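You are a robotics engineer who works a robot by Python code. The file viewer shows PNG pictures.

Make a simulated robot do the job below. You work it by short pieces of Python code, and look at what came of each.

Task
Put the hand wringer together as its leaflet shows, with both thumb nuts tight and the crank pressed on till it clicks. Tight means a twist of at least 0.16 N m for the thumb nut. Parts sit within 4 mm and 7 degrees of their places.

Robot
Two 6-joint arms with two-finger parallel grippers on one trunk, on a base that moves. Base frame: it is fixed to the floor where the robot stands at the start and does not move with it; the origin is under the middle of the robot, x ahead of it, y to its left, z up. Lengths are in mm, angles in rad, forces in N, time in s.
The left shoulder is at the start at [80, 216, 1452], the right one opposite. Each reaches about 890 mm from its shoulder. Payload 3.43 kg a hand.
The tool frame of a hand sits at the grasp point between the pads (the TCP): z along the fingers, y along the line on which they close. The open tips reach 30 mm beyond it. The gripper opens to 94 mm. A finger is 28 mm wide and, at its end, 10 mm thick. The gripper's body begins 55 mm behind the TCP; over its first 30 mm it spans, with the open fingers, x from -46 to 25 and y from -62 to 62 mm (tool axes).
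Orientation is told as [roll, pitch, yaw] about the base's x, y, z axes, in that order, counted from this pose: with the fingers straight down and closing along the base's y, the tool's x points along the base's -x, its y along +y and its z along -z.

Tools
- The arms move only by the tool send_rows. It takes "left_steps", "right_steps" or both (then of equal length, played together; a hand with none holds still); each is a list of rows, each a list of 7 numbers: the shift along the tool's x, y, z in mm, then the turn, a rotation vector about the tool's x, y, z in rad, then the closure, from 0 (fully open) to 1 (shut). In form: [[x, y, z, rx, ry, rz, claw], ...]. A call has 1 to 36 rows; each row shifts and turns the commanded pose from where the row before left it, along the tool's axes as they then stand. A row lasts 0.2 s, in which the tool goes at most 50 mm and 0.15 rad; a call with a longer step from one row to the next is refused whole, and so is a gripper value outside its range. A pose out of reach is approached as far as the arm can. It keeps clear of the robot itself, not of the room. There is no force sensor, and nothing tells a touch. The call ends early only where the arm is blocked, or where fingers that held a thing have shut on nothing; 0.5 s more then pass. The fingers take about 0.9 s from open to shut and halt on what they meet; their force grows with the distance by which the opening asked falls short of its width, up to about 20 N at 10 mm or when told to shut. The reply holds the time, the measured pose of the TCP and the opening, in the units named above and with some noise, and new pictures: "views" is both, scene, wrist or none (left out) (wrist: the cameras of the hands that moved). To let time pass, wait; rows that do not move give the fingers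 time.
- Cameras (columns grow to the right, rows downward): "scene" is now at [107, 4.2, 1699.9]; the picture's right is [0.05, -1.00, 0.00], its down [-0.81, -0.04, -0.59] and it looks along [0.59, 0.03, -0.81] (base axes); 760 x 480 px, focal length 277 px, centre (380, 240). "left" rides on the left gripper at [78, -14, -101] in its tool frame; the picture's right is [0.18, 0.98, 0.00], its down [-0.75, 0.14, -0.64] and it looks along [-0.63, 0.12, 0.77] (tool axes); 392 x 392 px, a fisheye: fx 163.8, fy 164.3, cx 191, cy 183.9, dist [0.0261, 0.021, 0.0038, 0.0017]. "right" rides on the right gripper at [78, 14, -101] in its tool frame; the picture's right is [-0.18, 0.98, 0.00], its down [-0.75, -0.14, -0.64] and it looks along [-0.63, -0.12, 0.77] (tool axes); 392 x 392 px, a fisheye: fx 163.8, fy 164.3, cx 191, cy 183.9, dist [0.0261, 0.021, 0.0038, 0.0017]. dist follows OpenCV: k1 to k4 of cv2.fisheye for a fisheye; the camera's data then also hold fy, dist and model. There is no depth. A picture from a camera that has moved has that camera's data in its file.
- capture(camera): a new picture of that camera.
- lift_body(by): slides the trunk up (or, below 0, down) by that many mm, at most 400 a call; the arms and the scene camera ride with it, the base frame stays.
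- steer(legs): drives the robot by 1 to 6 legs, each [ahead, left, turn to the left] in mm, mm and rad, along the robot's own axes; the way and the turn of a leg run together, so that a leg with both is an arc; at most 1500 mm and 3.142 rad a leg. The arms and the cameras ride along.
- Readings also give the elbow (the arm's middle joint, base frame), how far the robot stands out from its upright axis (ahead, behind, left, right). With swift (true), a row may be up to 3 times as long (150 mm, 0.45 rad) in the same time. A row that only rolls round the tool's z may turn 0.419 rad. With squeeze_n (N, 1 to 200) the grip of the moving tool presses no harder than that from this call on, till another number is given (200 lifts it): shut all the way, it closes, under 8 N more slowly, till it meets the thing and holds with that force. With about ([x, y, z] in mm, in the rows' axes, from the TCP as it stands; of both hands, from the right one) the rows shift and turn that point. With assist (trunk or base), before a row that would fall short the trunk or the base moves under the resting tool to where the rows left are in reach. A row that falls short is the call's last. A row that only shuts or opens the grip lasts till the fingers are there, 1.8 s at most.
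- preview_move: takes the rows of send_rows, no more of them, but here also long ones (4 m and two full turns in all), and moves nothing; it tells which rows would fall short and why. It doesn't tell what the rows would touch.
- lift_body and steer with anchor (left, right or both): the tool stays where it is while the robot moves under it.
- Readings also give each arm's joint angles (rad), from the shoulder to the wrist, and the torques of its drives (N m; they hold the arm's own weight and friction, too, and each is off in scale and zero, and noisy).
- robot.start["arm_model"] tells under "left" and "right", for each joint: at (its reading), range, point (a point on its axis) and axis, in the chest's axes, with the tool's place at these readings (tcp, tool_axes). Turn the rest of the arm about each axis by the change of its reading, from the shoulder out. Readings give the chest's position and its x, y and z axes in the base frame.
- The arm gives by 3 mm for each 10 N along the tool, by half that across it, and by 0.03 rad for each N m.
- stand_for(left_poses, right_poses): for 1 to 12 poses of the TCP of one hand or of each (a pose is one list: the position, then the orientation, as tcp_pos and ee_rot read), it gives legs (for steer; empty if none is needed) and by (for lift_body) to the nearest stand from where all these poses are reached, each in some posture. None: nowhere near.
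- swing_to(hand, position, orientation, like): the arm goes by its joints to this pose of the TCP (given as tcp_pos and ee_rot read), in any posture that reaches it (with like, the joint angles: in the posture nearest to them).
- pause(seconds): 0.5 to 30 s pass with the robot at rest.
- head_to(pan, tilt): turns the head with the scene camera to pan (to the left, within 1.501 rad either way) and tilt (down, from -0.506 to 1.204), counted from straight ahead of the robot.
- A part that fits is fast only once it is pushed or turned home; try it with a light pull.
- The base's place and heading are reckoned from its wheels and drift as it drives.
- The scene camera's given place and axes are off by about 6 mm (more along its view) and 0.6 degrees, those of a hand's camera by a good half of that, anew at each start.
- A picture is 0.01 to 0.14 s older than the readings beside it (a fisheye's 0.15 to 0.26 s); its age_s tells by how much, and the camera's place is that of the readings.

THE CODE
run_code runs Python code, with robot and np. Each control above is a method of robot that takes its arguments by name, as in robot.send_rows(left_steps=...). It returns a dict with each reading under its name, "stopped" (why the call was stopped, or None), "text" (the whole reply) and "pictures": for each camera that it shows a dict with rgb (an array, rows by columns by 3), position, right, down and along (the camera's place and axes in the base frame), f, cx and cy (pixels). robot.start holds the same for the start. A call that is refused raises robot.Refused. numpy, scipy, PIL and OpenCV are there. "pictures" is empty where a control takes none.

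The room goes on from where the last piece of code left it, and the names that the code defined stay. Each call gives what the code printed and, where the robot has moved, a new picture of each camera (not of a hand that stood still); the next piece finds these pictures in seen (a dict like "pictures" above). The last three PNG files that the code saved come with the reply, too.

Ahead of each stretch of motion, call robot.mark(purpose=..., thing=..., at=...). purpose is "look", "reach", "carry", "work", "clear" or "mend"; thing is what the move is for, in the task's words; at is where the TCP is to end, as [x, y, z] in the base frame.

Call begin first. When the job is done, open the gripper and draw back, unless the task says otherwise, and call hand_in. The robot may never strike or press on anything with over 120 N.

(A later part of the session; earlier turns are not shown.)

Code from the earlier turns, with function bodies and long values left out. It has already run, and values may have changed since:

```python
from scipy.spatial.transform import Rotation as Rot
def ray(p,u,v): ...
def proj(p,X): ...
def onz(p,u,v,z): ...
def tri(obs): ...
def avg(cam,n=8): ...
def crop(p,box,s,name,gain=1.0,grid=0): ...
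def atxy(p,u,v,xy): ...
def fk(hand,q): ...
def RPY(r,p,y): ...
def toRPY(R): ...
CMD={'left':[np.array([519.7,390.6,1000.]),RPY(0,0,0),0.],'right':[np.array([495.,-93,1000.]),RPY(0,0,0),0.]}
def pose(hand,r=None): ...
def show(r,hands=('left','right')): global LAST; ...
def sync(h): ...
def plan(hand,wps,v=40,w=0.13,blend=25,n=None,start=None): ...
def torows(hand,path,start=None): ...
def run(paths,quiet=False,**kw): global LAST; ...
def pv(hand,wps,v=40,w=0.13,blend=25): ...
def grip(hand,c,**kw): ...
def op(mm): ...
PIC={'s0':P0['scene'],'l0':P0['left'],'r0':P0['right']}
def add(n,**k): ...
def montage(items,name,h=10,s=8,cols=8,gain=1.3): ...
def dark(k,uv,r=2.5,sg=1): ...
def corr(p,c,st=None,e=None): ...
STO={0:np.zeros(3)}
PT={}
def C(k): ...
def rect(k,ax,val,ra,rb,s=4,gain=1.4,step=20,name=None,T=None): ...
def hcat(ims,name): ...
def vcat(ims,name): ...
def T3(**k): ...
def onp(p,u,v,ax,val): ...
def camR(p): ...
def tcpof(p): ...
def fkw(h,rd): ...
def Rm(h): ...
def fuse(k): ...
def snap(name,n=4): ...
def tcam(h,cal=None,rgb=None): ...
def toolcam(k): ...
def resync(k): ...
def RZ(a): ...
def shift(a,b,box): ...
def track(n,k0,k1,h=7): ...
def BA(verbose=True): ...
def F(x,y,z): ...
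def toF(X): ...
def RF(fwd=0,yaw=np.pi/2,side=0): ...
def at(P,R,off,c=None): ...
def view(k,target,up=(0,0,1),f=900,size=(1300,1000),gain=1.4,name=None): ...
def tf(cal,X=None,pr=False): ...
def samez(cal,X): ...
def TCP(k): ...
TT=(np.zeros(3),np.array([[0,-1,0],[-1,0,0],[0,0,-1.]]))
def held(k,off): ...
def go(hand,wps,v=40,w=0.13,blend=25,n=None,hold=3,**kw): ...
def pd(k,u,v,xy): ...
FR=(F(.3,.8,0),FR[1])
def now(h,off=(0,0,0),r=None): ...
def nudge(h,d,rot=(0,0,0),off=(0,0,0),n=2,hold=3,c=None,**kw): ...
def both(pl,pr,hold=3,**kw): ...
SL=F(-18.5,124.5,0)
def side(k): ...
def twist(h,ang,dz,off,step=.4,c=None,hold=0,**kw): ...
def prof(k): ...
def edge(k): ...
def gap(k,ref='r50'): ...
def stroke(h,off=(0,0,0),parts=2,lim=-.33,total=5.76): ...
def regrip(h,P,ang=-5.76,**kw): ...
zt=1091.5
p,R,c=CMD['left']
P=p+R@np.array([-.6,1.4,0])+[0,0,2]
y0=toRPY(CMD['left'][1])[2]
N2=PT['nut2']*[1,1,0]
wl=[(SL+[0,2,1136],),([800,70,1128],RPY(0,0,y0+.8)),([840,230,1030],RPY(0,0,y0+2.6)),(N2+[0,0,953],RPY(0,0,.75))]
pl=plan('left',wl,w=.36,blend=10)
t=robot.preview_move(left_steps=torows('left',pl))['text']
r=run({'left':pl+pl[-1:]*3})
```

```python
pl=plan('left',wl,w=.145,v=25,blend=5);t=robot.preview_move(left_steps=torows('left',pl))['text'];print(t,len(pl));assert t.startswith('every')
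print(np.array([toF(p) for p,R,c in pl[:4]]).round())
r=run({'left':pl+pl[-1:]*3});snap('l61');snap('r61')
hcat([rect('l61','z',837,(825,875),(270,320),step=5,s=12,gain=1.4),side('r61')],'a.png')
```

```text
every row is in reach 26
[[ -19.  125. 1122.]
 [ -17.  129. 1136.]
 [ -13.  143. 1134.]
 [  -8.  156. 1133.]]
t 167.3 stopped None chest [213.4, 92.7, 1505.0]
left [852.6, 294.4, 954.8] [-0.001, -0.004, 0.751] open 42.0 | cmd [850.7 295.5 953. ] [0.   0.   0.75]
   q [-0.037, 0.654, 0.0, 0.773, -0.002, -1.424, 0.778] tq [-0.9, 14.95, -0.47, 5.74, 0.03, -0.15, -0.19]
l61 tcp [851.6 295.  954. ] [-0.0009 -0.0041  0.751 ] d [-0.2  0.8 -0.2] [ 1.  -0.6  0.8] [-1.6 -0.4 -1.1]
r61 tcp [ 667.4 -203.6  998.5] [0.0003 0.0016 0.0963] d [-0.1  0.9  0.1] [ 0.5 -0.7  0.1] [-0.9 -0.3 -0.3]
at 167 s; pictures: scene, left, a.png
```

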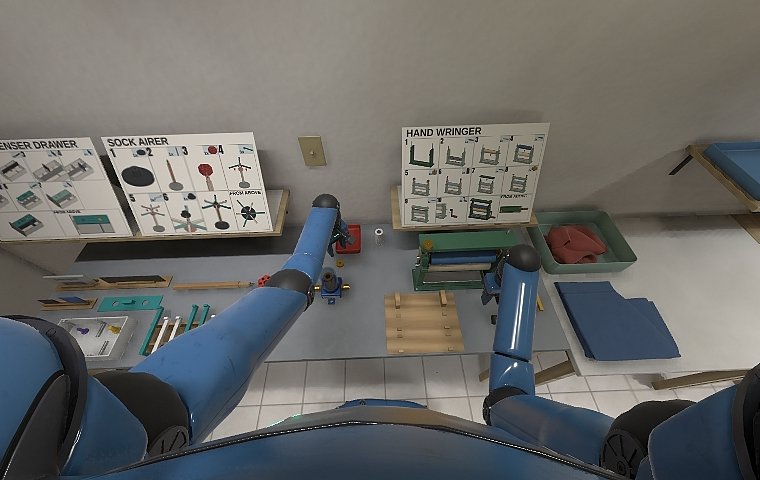

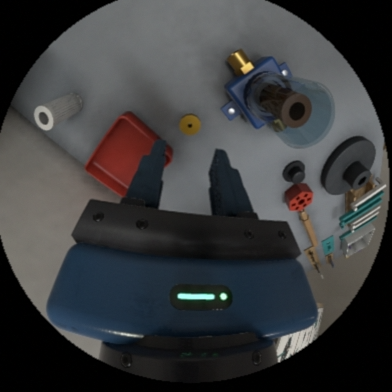

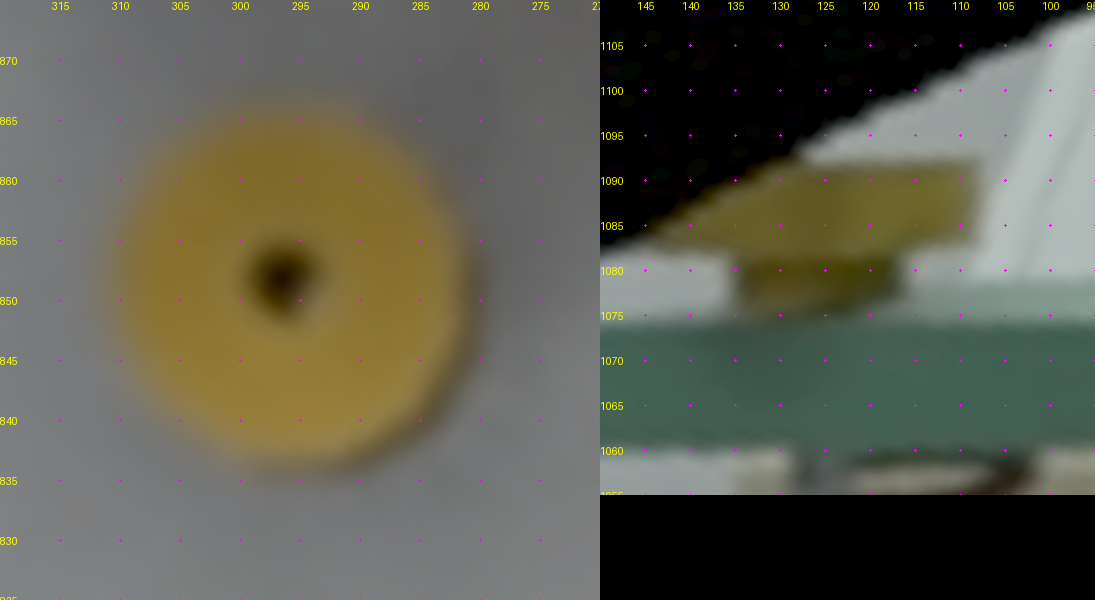

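```python
r=robot.lift_body(by=-62);show(r)
for h in CMD: CMD[h][0]=CMD[h][0]+[0,0,-62]
snap('l62');snap('r62');snap('s62')
rect('l62','z',837,(825,875),(270,320),step=5,s=14,gain=1.6,name='a.png');
```

```text
t 168.6 stopped None chest [213.7, 93.4, 1443.0]
left [850.2, 294.5, 892.0] [0.0, -0.003, 0.75] open 42.0 | cmd [850.7 295.5 953. ] [0.   0.   0.75]
   q [-0.037, 0.654, 0.0, 0.773, -0.002, -1.424, 0.778] tq [-0.55, 14.91, -0.61, 5.37, 0.09, 0.06, -0.1]
right [667.5, -203.1, 938.2] [0.0, 0.002, 0.097] open 30.8 | cmd [ 668.4 -204.3 1000. ] [0.    0.    0.097]
   q [0.227, 0.08, 0.0, 1.785, 0.0, -1.868, -0.312] tq [1.35, 10.27, -1.75, 6.92, 0.0, 0.19, -0.07]
l62 tcp [850.5 295.2 891.5] [-0.0005 -0.0037  0.7498] d [ 0.3  0.6 -0.2] [-0.3 -0.7  0.5] [ 0.   0.1 -0.5]
r62 tcp [ 667.7 -202.9  937.9] [0.0005 0.0015 0.0969] d [0.7 0.3 0.4] [-0.2 -0.2  0.3] [-1.1 -0.3 -1.3]
at 169 s; pictures: scene, right, left, a.png
```

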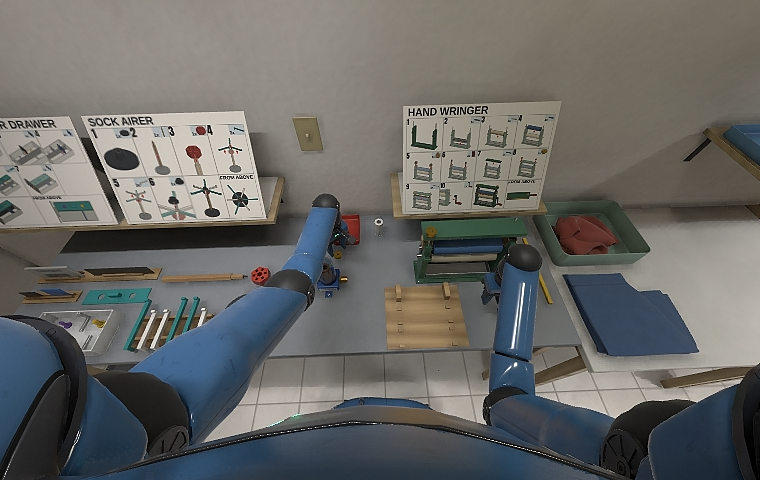

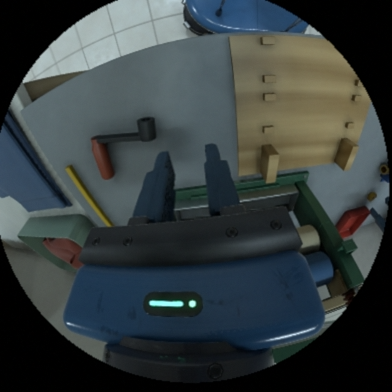

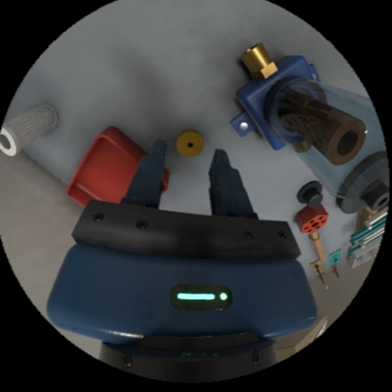

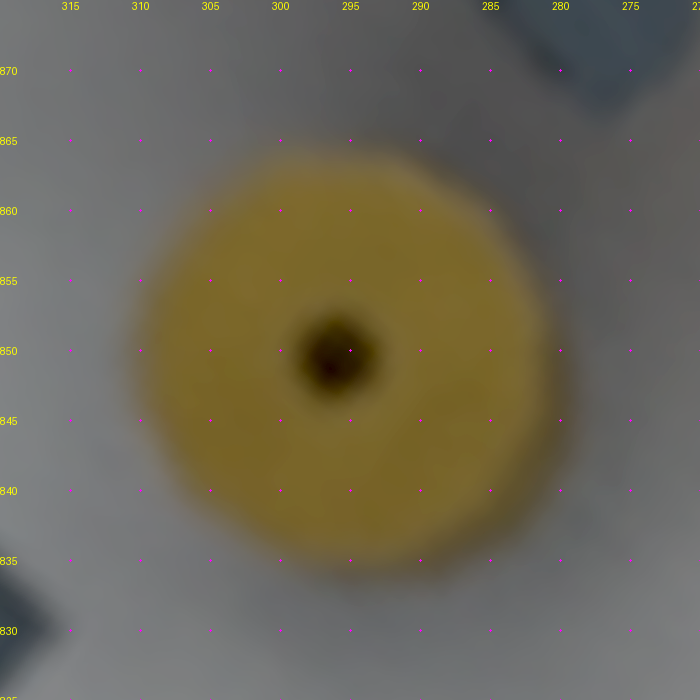

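```python
resync('l62');RN=RPY(0,0,.75)
pv('left',[([850.6,295.9,856.5],RN)])
r=go('left',[([850.6,295.9,856.5],RN)],v=16,hold=0)
r=grip('left',1);snap('l63');resync('l63');zt=TCP('l63')[0][2]-837.2
assert 27<r['left_opening']<31
wl=[([851,295,960],),([858,290,1040],RPY(0,0,1.4)),([865,280,1150],RF(.25,2.2))]
pl=plan('left',wl,w=.14);t=robot.preview_move(left_steps=torows('left',pl))['text'];print(t,len(pl));assert t.startswith('every')
robot.mark(purpose='carry',thing='thumb nut',at=[841.7,-252.2,1116])
r=run({'left':pl+pl[-1:]*3});snap('l64');snap('r64');snap('s64')
uv=dark('l64',(188.3,161),5);ON=onp(toolcam('l64'),*uv,2,zt);print(uv,dark('l63',(188.3,161),5),ON)
```

```text
every row is in reach
t 170.5 stopped None chest [213.9, 93.3, 1442.9]
left [852.3, 296.1, 856.9] [0.0, -0.003, 0.75] open 42.0 | cmd [850.6 295.9 856.5] [0.   0.   0.75]
   q [-0.035, 0.747, 0.0, 0.48, -0.002, -1.225, 0.775] tq [-0.66, 15.46, -0.86, 4.92, 0.06, 0.01, -0.12]
t 171.3 stopped None chest [214.0, 93.4, 1442.9]
left [852.0, 296.0, 857.6] [0.005, 0.001, 0.751] open 28.6 | cmd [850.6 295.9 856.5] [0.   0.   0.75]
   q [-0.033, 0.759, 0.0, 0.456, -0.002, -1.218, 0.773] tq [-0.7, 15.99, -0.81, 4.88, 0.01, -0.05, -0.1]
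l63 tcp [852.3 296.5 856.9] [0.0038 0.0004 0.7505] d [0.6 0.  0.2] [-0.3 -0.5  0.7] [-0.6  1.  -1.7]
every row is in reach 16
t 175.2 stopped None chest [214.1, 93.4, 1442.9]
left [863.8, 280.1, 1149.6] [-0.199, 0.148, 2.285] open 28.6 | cmd [ 865.  280. 1150.] [-0.204  0.146  2.282]
   q [-0.073, 0.658, 0.0, 1.581, -0.038, -1.993, 2.342] tq [-0.48, 14.86, -0.69, 5.53, 0.01, 0.34, -0.11]
l64 tcp [ 863.8  280.8 1148.9] [-0.1987  0.1483  2.2845] d [ 0.   0.7 -0.2] [ 0.  -0.7  0.7] [-0.1  0.1 -1.1]
r64 tcp [ 668.  -204.3  936.8] [0.0004 0.0022 0.0967] d [ 0.9 -0.3 -0.1] [-0.2 -0.3  0.5] [-1.3  1.2 -0.8]
(188.72, 159.71) (188.72, 159.8) [ 2.9 -0.2 19.7]
at 175 s; pictures: scene, left
```

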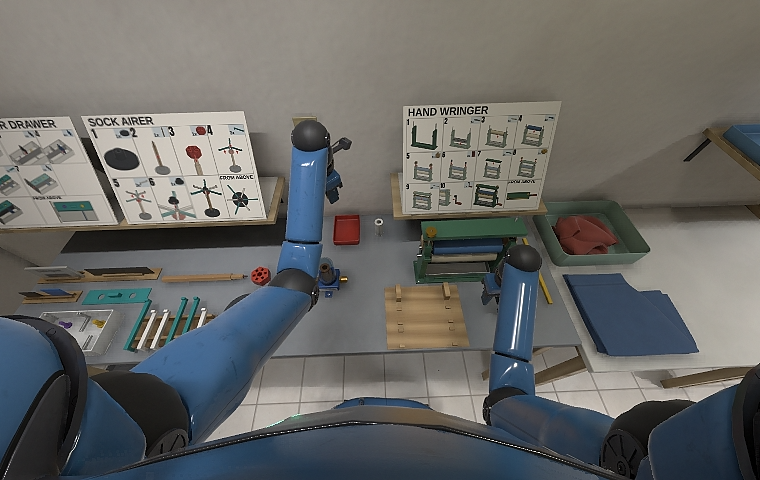

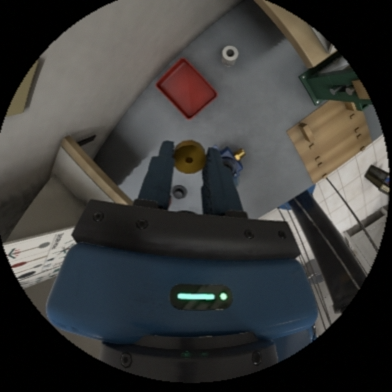

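```python
r=robot.steer(legs=[[0,-234,0]]);print(r['text'])
r=robot.pause(seconds=.5);LAST=r;STAND=2;STO[2]=np.zeros(3)
snap('l65');snap('r65');snap('s65');resync('l65');resync('r65')
items=[(n,k,proj(C(k),PT[n])) for k in ['l65','r65','s65'] for n in ['scrFL','scrFR','studR','studL','cart','ftop','fscrew','RtopOF']]
montage([i for i in items if 0<i[2][0]<760 and 0<i[2][1]<480],'a.png',h=12,s=7)
```

```text
clock: 177.7
left_tcp_pos: [866.5, 51.1, 1149.1]
left_ee_rot: [-0.199, 0.148, 2.286]
left_opening: 28.6
left_joint angles: [-0.073, 0.658, 0.0, 1.581, -0.038, -1.993, 2.34]
left_joint torques: [-0.64, 15.17, -0.82, 5.18, 0.06, 0.4, -0.12]
left_elbow: [543.8, 65.5, 1179.0]
right_tcp_pos: [670.6, -433.3, 937.1]
right_ee_rot: [0.001, 0.003, 0.098]
right_opening: 30.8
right_joint angles: [0.227, 0.079, 0.0, 1.785, 0.0, -1.866, -0.314]
right_joint torques: [0.98, 10.51, -1.89, 6.93, 0.09, 0.15, -0.04]
right_elbow: [365.1, -365.3, 1086.0]
trunk travel left (down, up): [-776.0, 64.0]
robot x, y, heading: [215.3, -135.3, 0.013]
stands out: [709.0, 397.0, 331.0, 352.0]
chest position: [216.6, -136.5, 1445.1]
chest axes: [[0.9999, 0.0138, -0.0003], [-0.0138, 0.9999, 0.001], [0.0004, -0.001, 1.0]]
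head pan, tilt: [0.054, 0.939]
l65 tcp [ 865.9   54.1 1149. ] [-0.1993  0.148   2.287 ] d [-0.5  1.3  0.3] [ 0.4 -0.8 -0.7] [ 0.3 -1.1  0.9]
r65 tcp [ 671.9 -431.4  937.3] [0.001  0.0023 0.1003] d [ 0.6 -0.2 -0.5] [-0.2  0.3  0.2] [-0.8 -0.2  0.6]
at 178 s; pictures: scene, right, left, a.png
```

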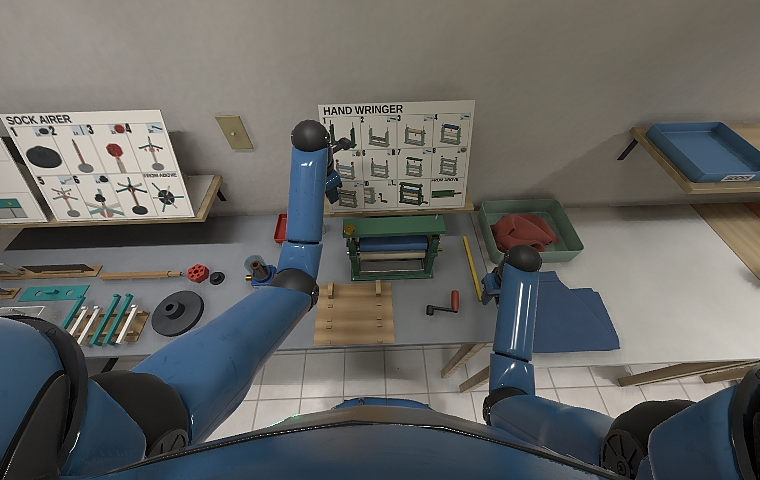

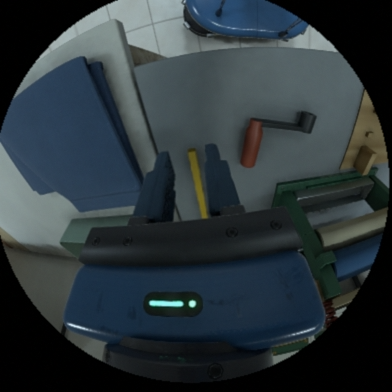

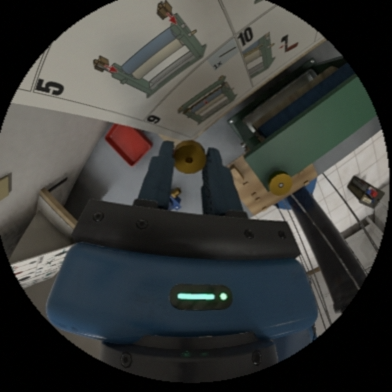

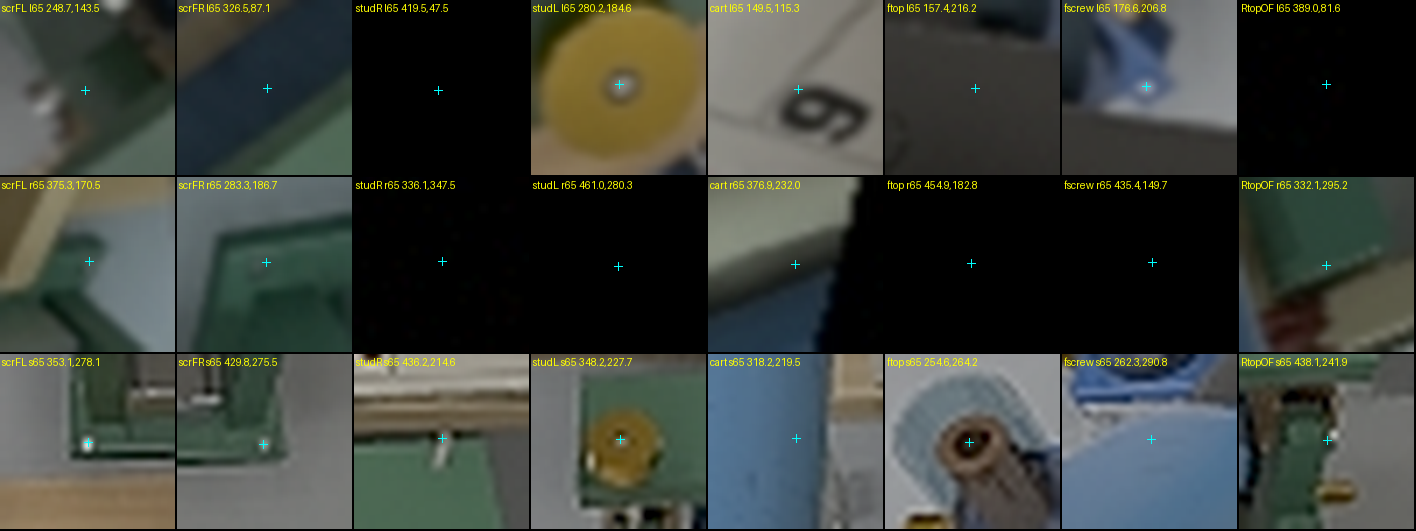

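```python
ON=[2.8,-.2,34.7];SR=F(18.3,-124.8,0);Y0=2.33
wl=[([855,-110,1150],RF(.14,2.22)),at(SR+[0,0,1113],RPY(0,0,Y0),ON)]
pl=plan('left',wl);t=robot.preview_move(left_steps=torows('left',pl))['text'];print(t,len(pl));assert t.startswith('every')
r=run({'left':pl+pl[-1:]*3});snap('l66');snap('r66');held('l66',ON)
hcat([rect('l66','z',1075.5,(-40,40),(-155,-90),T=FR,step=5,s=11,gain=1.6),rect('l66','z',TCP('l66')[0][2]-19.7,(-40,40),(-155,-90),T=FR,step=5,s=11,gain=1.6)],'a.png')
hcat([rect('r66','y',-134,(900,1080),(-70,50),T=FR,step=10,s=5,gain=1.8),rect('r66','x',-30,(900,1080),(-190,-70),T=FR,step=10,s=5,gain=1.8)],'b.png')
```

```text
left hand would fall short: row 3 (row 3: joint 5 at its end (1 is at the shoulder); short by 12.0 mm and 0.017 rad; another posture of the arm reaches the last pose; with assist the robot looks for a place from which the rows are in reach) 10
Traceback (most recent call last):
  File "code84", line 4, in <module>
    pl=plan('left',wl);t=robot.preview_move(left_steps=torows('left',pl))['text'];print(t,len(pl));assert t.startswith('every')
                                                                                                          ~~~~~~~~~~~~^^^^^^^^^
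AssertionError
at 178 s; pictures: scene
```

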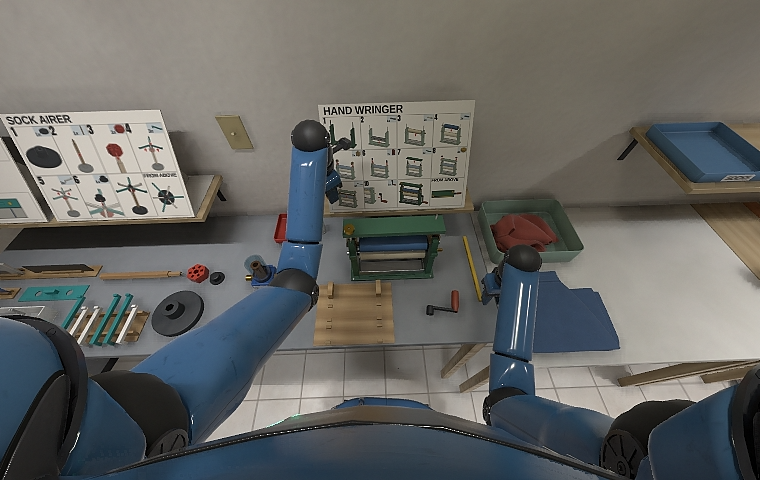

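```python
wl=[([855,-140,1149],RF(.22,2.22)),at(SR+[0,0,1113],RPY(0,0,Y0),ON)]
pl=plan('left',wl);t=robot.preview_move(left_steps=torows('left',pl))['text'];print(t,len(pl));assert t.startswith('every')
r=run({'left':pl+pl[-1:]*3});snap('l66');snap('r66');held('l66',ON)
hcat([rect('l66','z',1075.5,(-40,40),(-155,-90),T=FR,step=5,s=11,gain=1.6),rect('l66','z',TCP('l66')[0][2]-19.7,(-40,40),(-155,-90),T=FR,step=5,s=11,gain=1.6)],'a.png')
hcat([rect('r66','y',-134,(900,1080),(-70,50),T=FR,step=10,s=5,gain=1.8),rect('r66','x',-30,(900,1080),(-190,-70),T=FR,step=10,s=5,gain=1.8)],'b.png')
```

```text
every row is in reach 10
t 180.8 stopped None chest [217.6, -136.4, 1444.4]
left [840.2, -250.9, 1147.5] [0.0, -0.001, 2.333] open 28.6 | cmd [ 840.1 -250.6 1147.7] [0.   0.   2.33]
   q [-0.56, 1.011, 0.0, 0.895, -0.002, -1.908, 2.88] tq [-0.51, 17.63, -0.96, 5.91, -0.01, -0.2, -0.15]
l66 tcp [ 839.7 -250.4 1148. ] [-0.0009 -0.002   2.3334] d [-0.7  0.7  0.6] [ 0.5 -0.5 -0.5] [ 0.3 -0.4 -0.1]
r66 tcp [ 672.  -431.   937.4] [0.0007 0.0023 0.1003] d [ 0.6 -0.2 -0.4] [-0.3  0.3  0.3] [-0.6 -0.3  0.2]
held [  17.8 -124.5 1113.3] rpy [-0.0009 -0.002   2.2364]
at 181 s; pictures: scene, left, a.png, b.png
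```

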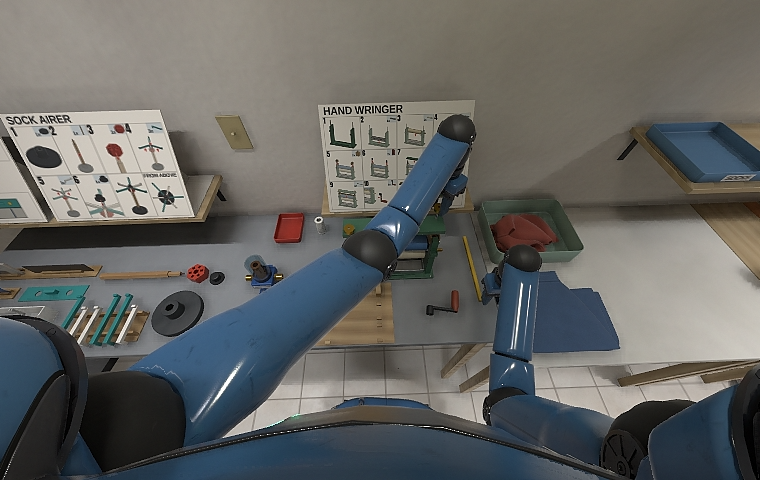

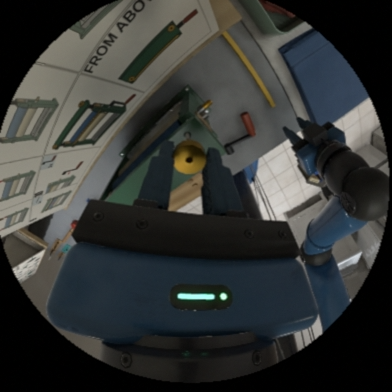

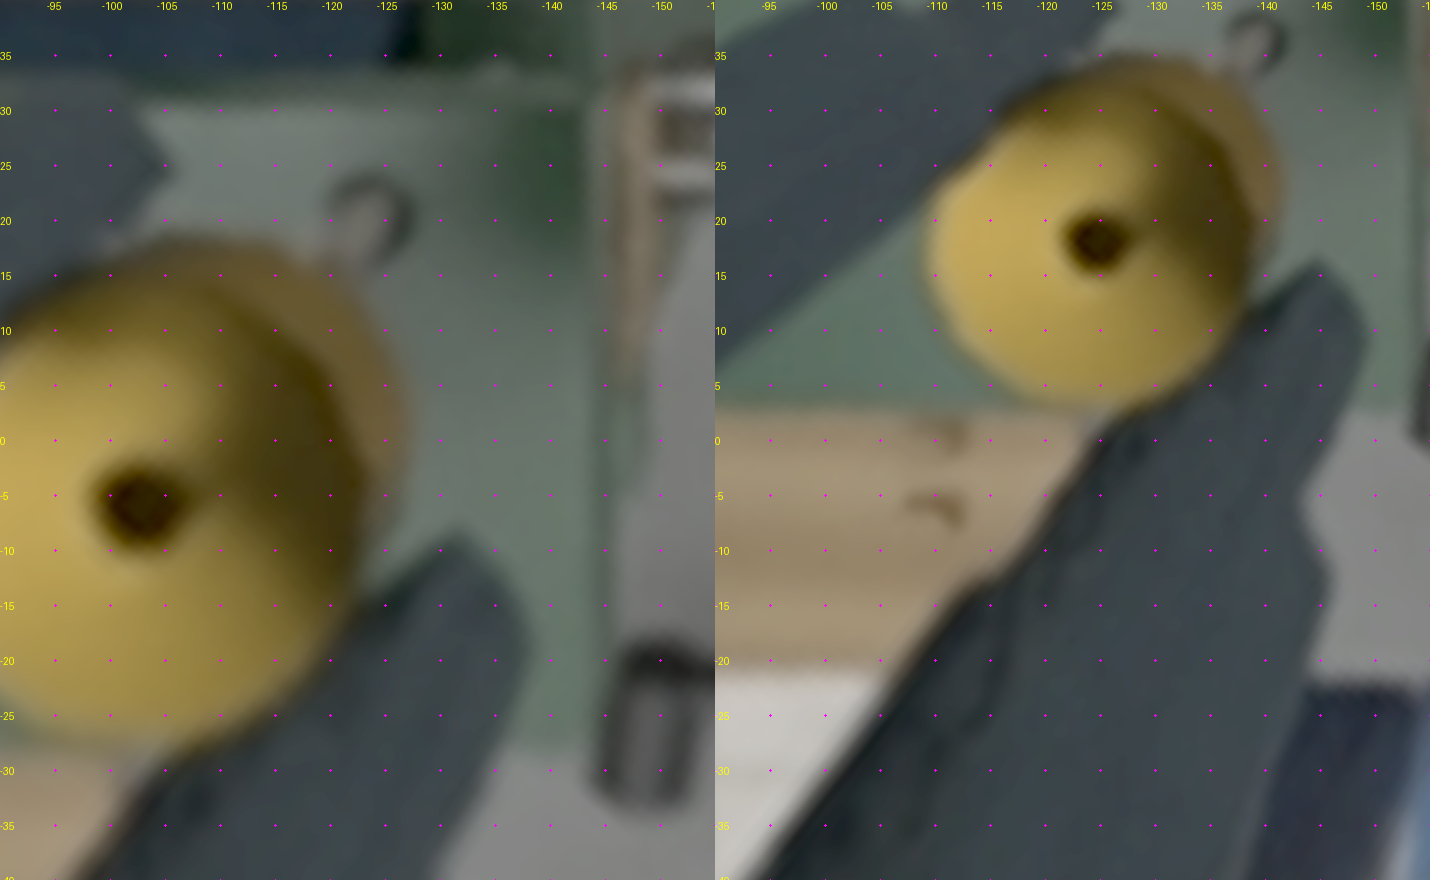

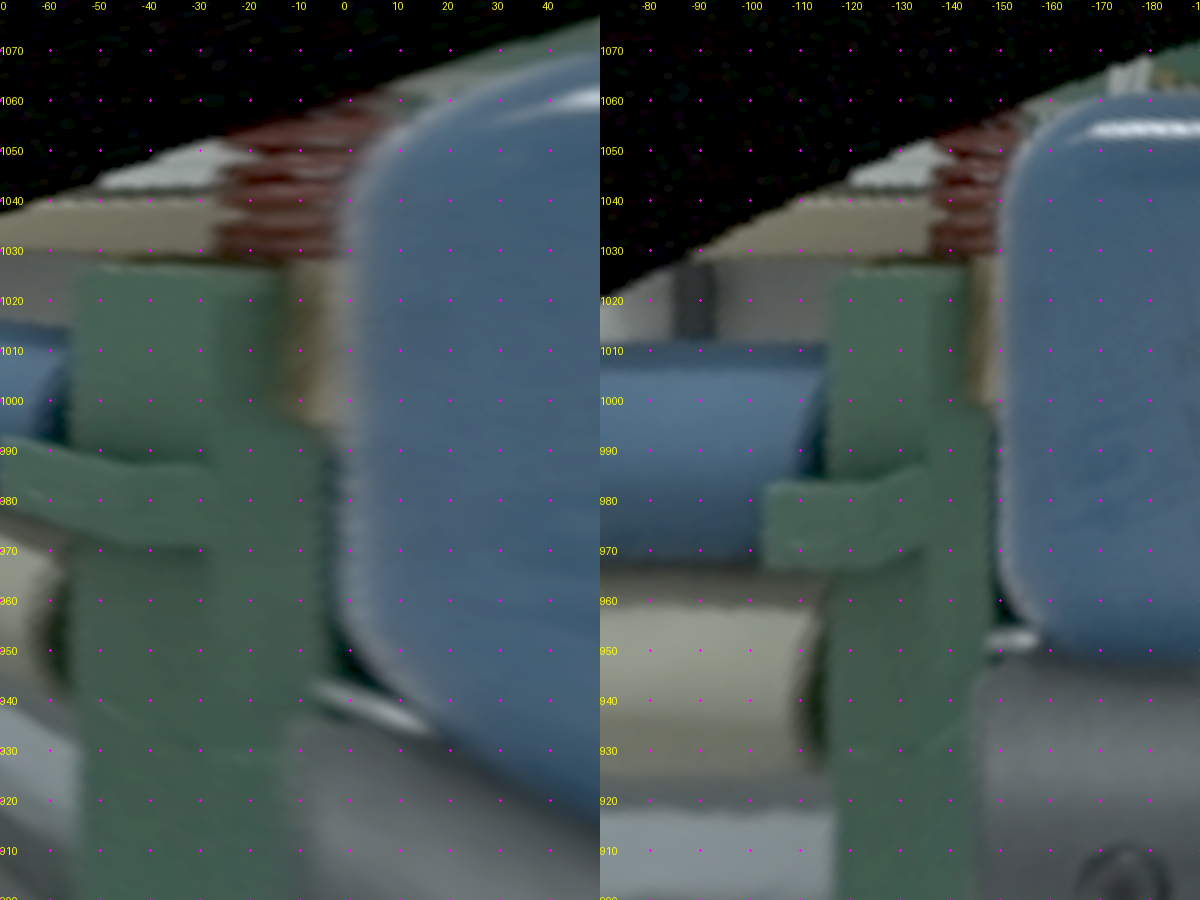

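```python
print(FR,STO)
rect('l66','z',1075.5,(-45,65),(-175,-75),s=8,step=10,name='a.png',T=FR)
crop(PIC['l66'],(0,0,392,392),2.5,'b.png',1.3)
```

```text
(array([ 811.89407585, -130.07794845,    0.        ]), array([[ 0.99529919, -0.09684796,  0.        ],
       [ 0.09684796,  0.99529919,  0.        ],
       [ 0.        ,  0.        ,  1.        ]])) {0: array([4.44832804, 0.6766511 , 0.00192683]), 2: array([0., 0., 0.])}
at 181 s; pictures: a.png, b.png
```

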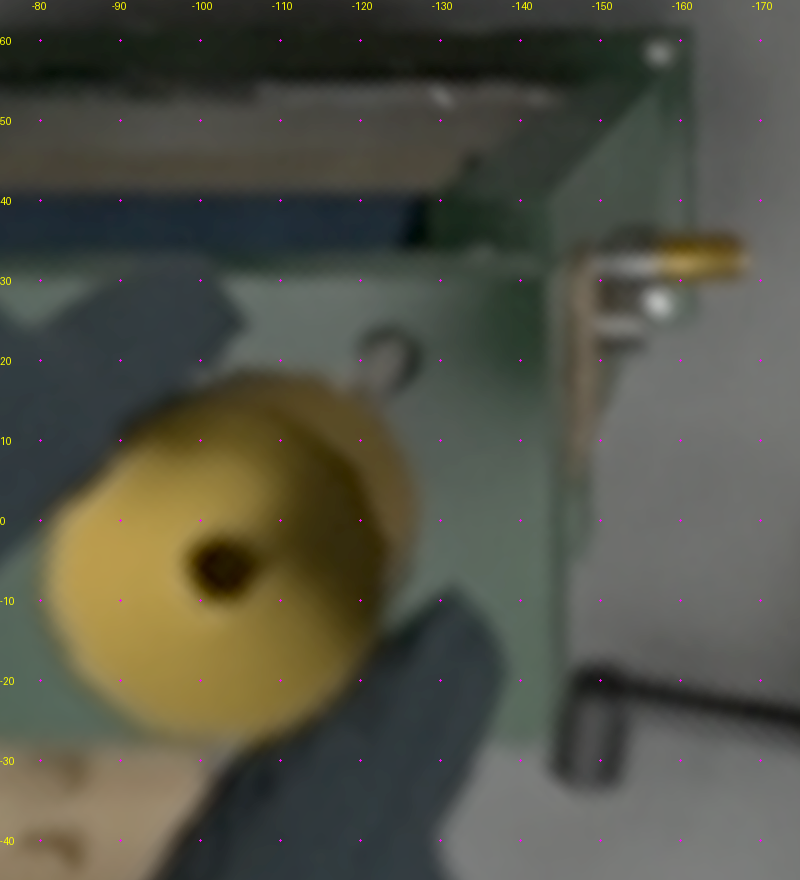

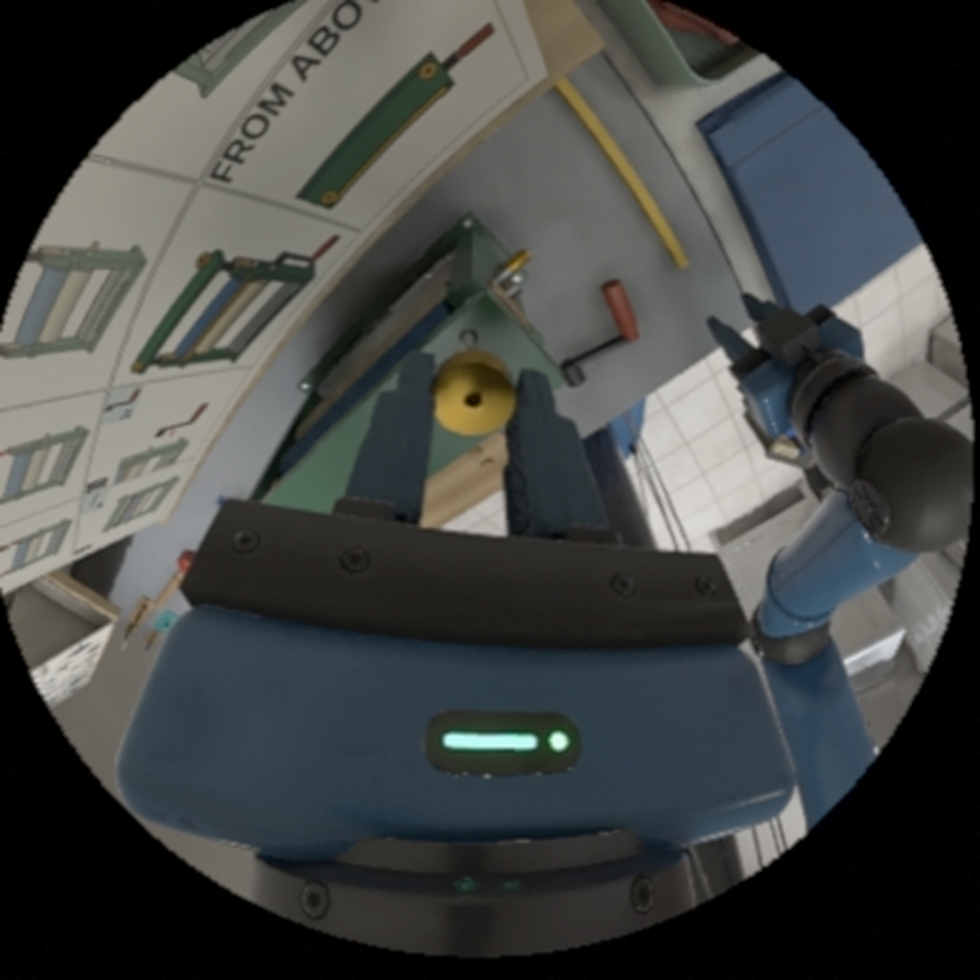

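```python
resync('l66');held('l66',ON)
SR=F(19.6,-123.6,0)
R=RPY(0,0,Y0)
w=at(SR+[0,0,1094.5],R,ON,1)
robot.mark(purpose='carry',thing='thumb nut',at=[float(x) for x in at(SR+[0,0,1080],R,ON)[0]])
go('left',[w],n=3)
snap('l67');held('l67',ON)
hcat([rect('l67','z',1075.5,(-45,65),(-175,-75),s=6,step=10,T=FR),rect('l66','z',1075.5,(-45,65),(-175,-75),s=6,step=10,T=FR)],'a.png')
```

```text
held [  17.8 -124.5 1113.3] rpy [-0.0009 -0.002   2.2364]
t 182.8 stopped None chest [217.7, -136.5, 1444.4]
left [840.8, -250.0, 1129.8] [0.005, 0.006, 2.324] open 28.6 | cmd [ 841.3 -249.3 1129.2] [0.   0.   2.33]
   q [-0.555, 0.995, 0.0, 0.871, 0.005, -1.862, 2.868] tq [-1.11, 17.6, -0.78, 5.93, 0.05, -0.07, -0.1]
l67 tcp [ 841.1 -249.7 1130.3] [0.0043 0.0057 2.3247] d [-0.1  0.4  0.6] [-0.3 -0.3 -0.5] [ 0.8 -0.2 -0.1]
held [  19.4 -124.3 1095.6] rpy [0.0043 0.0057 2.2277]
at 183 s; pictures: scene, left, a.png
```

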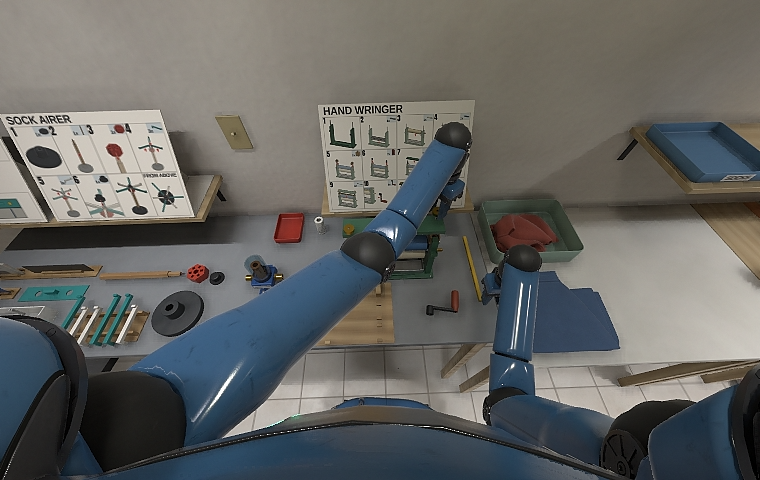

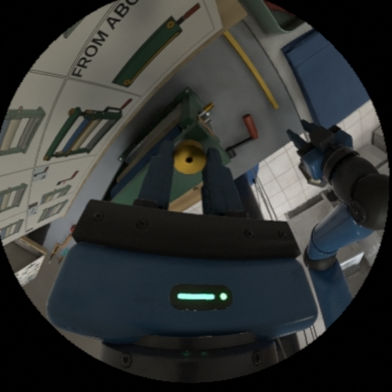

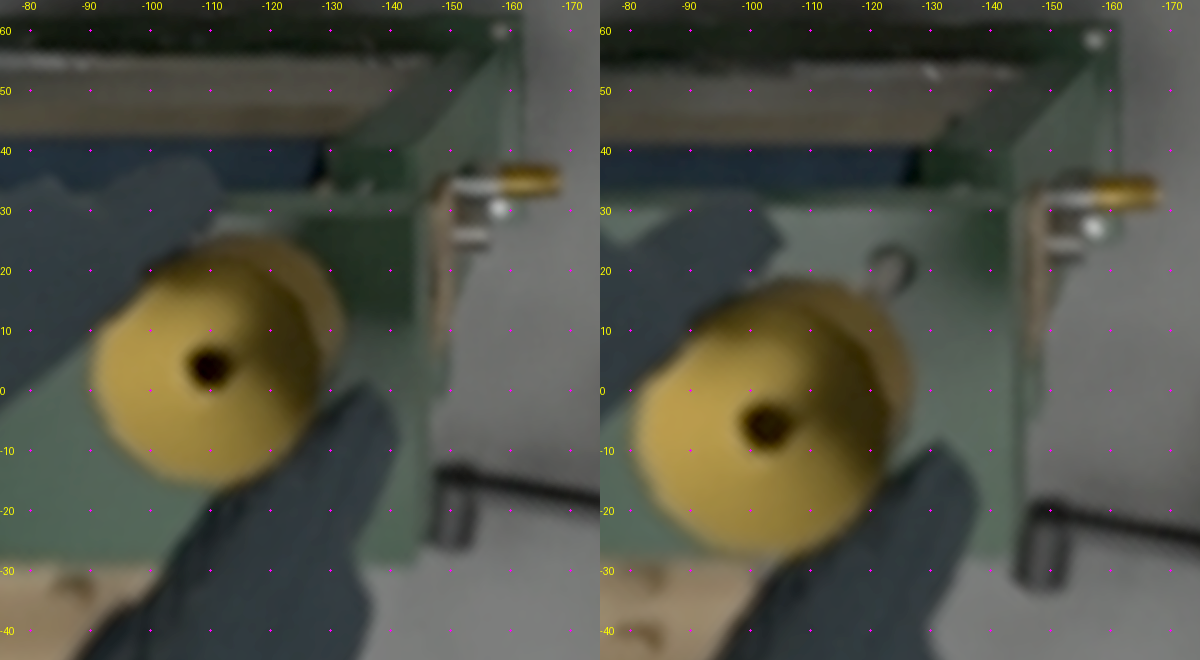

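```python
r=nudge('left',[-.1,.4,-9],n=3,hold=1);print(now('left',ON))
if r['left_joint torques'][1]>14:
    r=nudge('left',[0,0,-7],n=3,hold=2);print(now('left',ON))
snap('l68');held('l68',ON)
hcat([crop(PIC[k],(140,100,250,210),6,None,1.4) for k in('l67','l68')],'a.png')
```

```text
t 183.7 stopped None chest [217.6, -136.5, 1444.4]
left [841.3, -250.4, 1121.1] [0.005, 0.004, 2.324] open 28.6 | cmd [ 841.2 -248.9 1120.2] [0.   0.   2.33]
   q [-0.555, 0.991, 0.0, 0.85, 0.005, -1.838, 2.868] tq [-0.59, 18.33, -1.06, 6.01, 0.11, -0.09, -0.15]
[  19.8 -124.9 1086.4]
t 184.8 stopped None chest [217.3, -136.2, 1444.5]
left [841.5, -250.6, 1116.1] [0.004, 0.01, 2.326] open 28.2 | cmd [ 841.2 -248.9 1113.2] [0.   0.   2.33]
   q [-0.557, 0.986, 0.0, 0.845, 0.005, -1.826, 2.869] tq [-1.69, 15.2, -0.77, 4.64, 0.3, -0.36, -0.18]
[  19.7 -125.3 1081.5]
l68 tcp [ 840.8 -249.9 1117. ] [0.003  0.0071 2.3258] d [-1.   1.2  1.1] [ 0.7 -0.7 -0.9] [ 0.6 -1.1 -0.5]
held [  19.1 -124.4 1082.3] rpy [0.003  0.0071 2.2288]
at 185 s; pictures: scene, left, a.png
```

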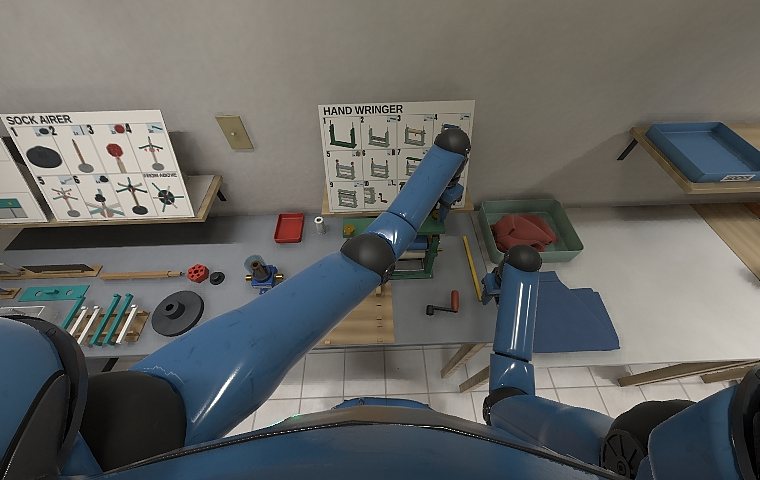

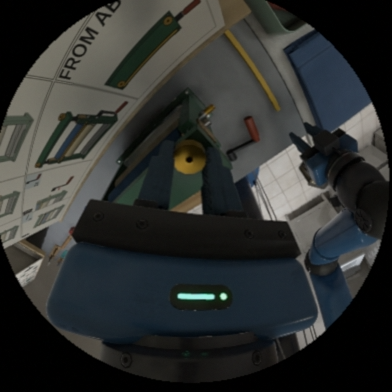

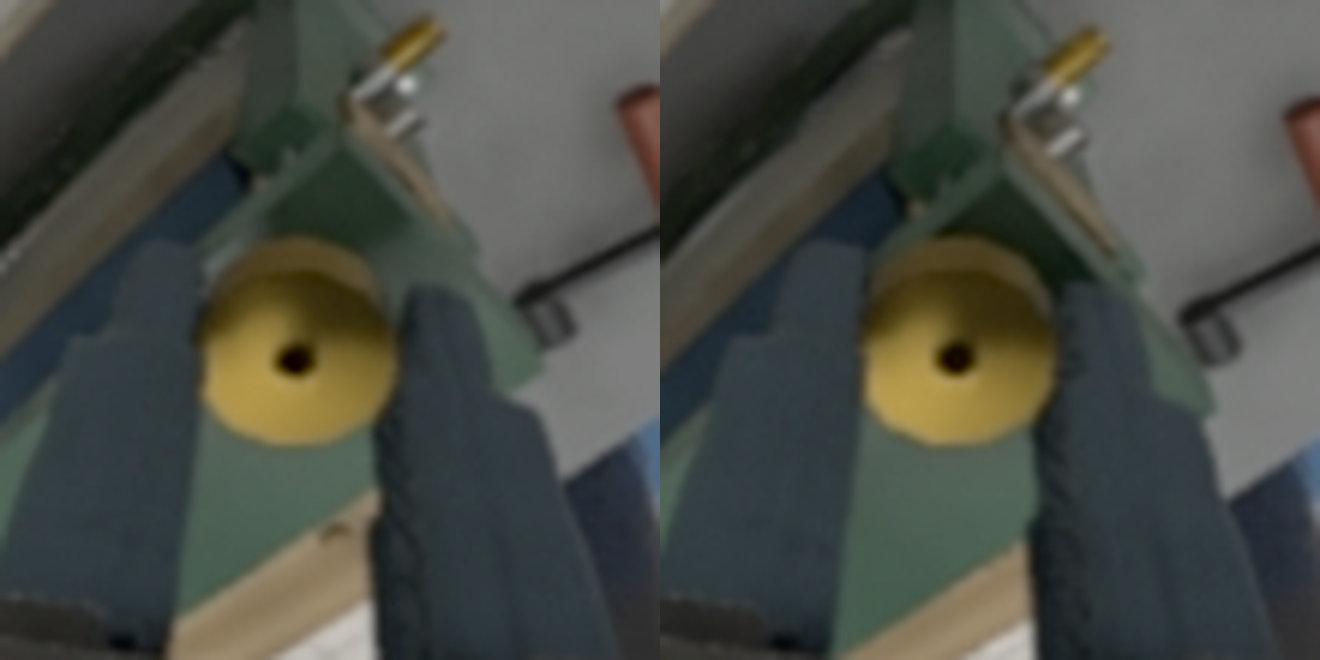

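```python
robot.mark(purpose='work',thing='thumb nut',at=[float(x) for x in SR+[0,0,1113]])
try:
    print(stroke('left',off=ON,parts=1))
except robot.Refused as e:
    print('refused',e)
snap('l69');held('l69',ON)
hcat([crop(PIC[k],(140,100,250,210),6,None,1.4) for k in('l68','l69')],'a.png')
```

```text
t 188.1 q7 -2.887 tq [-0.87, 14.73, -0.99, 4.37, 0.12, -0.42, -0.21] lag -0.0 open 28.0 [  17.1 -123.6 1090.5] None
False
l69 tcp [ 840.5 -250.8 1115.8] [0.006  0.0073 2.8515] d [-0.4  0.6  0.4] [ 0.2  0.2 -0.6] [ 0.3 -1.7  0.3]
held [  19.6 -124.1 1081.1] rpy [0.006  0.0073 2.7545]
at 188 s; pictures: scene, left, a.png
```

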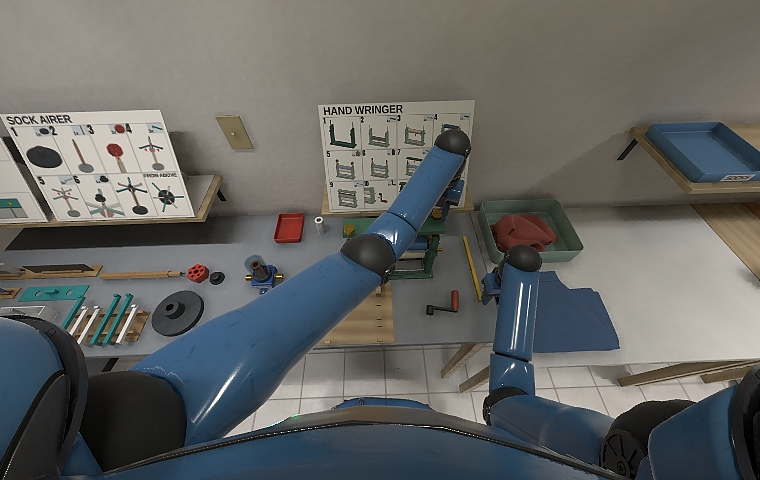

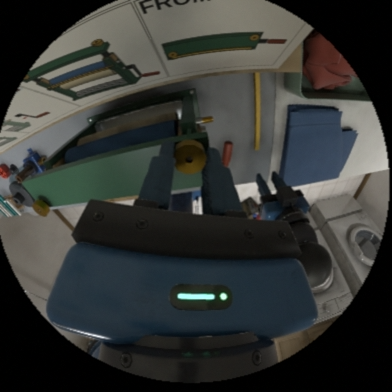

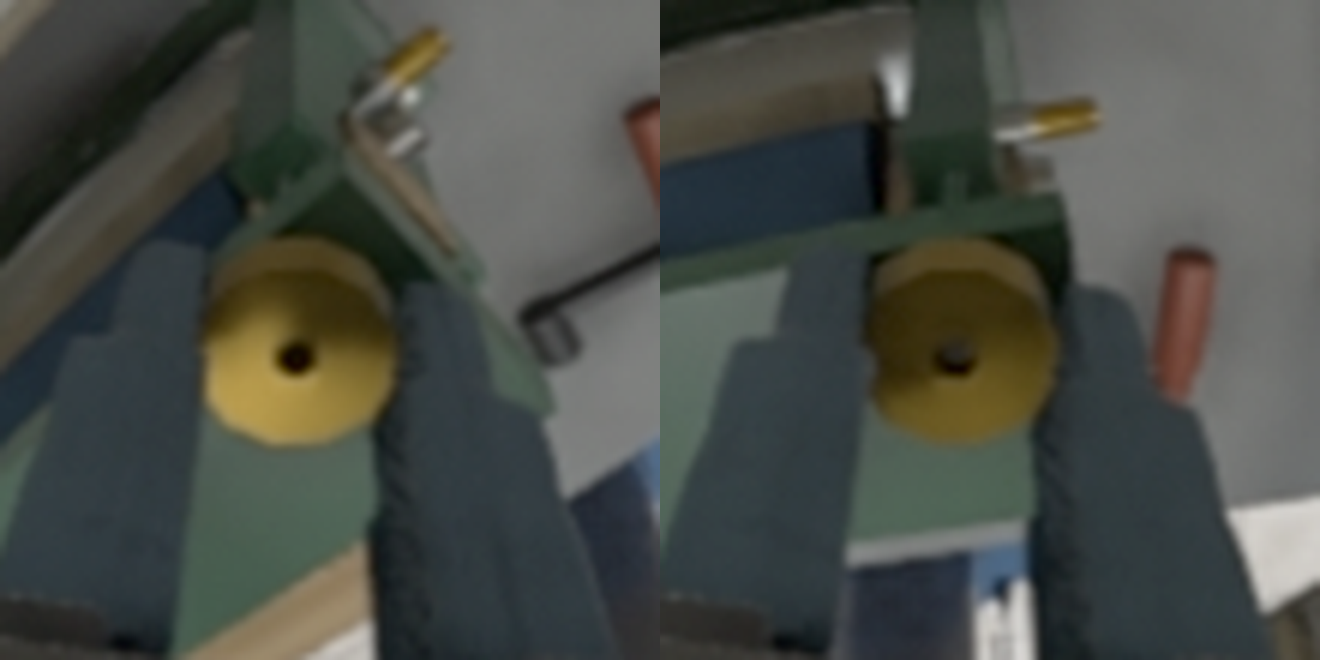

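```python
PR=F(19.4,-123.3,0)
r=regrip('left',PR+[0,0,1113.5]);print(r['left_opening'],now('left',[0,0,25]),r['left_joint torques'])
s=stroke('left',parts=1)
snap('l70');held('l70',[0,0,25])
hcat([crop(PIC[k],(140,100,250,210),6,None,1.4) for k in('l69','l70')],'a.png')
```

```text
free [  20.2 -124.6 1088.5]
28.5 [  20.  -124.7 1088.1] [-0.44, 18.71, -0.98, 5.95, -0.12, 0.23, -0.1]
 t 196.1 q7 -2.885 tq [-1.24, 18.34, -0.63, 5.29, -0.17, 0.22, -0.15] lag 0.001 open 27.8 [  19.8 -125.  1087.4] None
l70 tcp [ 843.4 -252.  1112.6] [ 0.0023 -0.0011  2.8544] d [-0.5  0.9  0.2] [ 0.2 -0.6 -0.3] [ 0.7 -0.5  0.1]
held [  19.5 -124.4 1087.6] rpy [ 0.0023 -0.0011  2.7574]
at 196 s; pictures: scene, left, a.png
```

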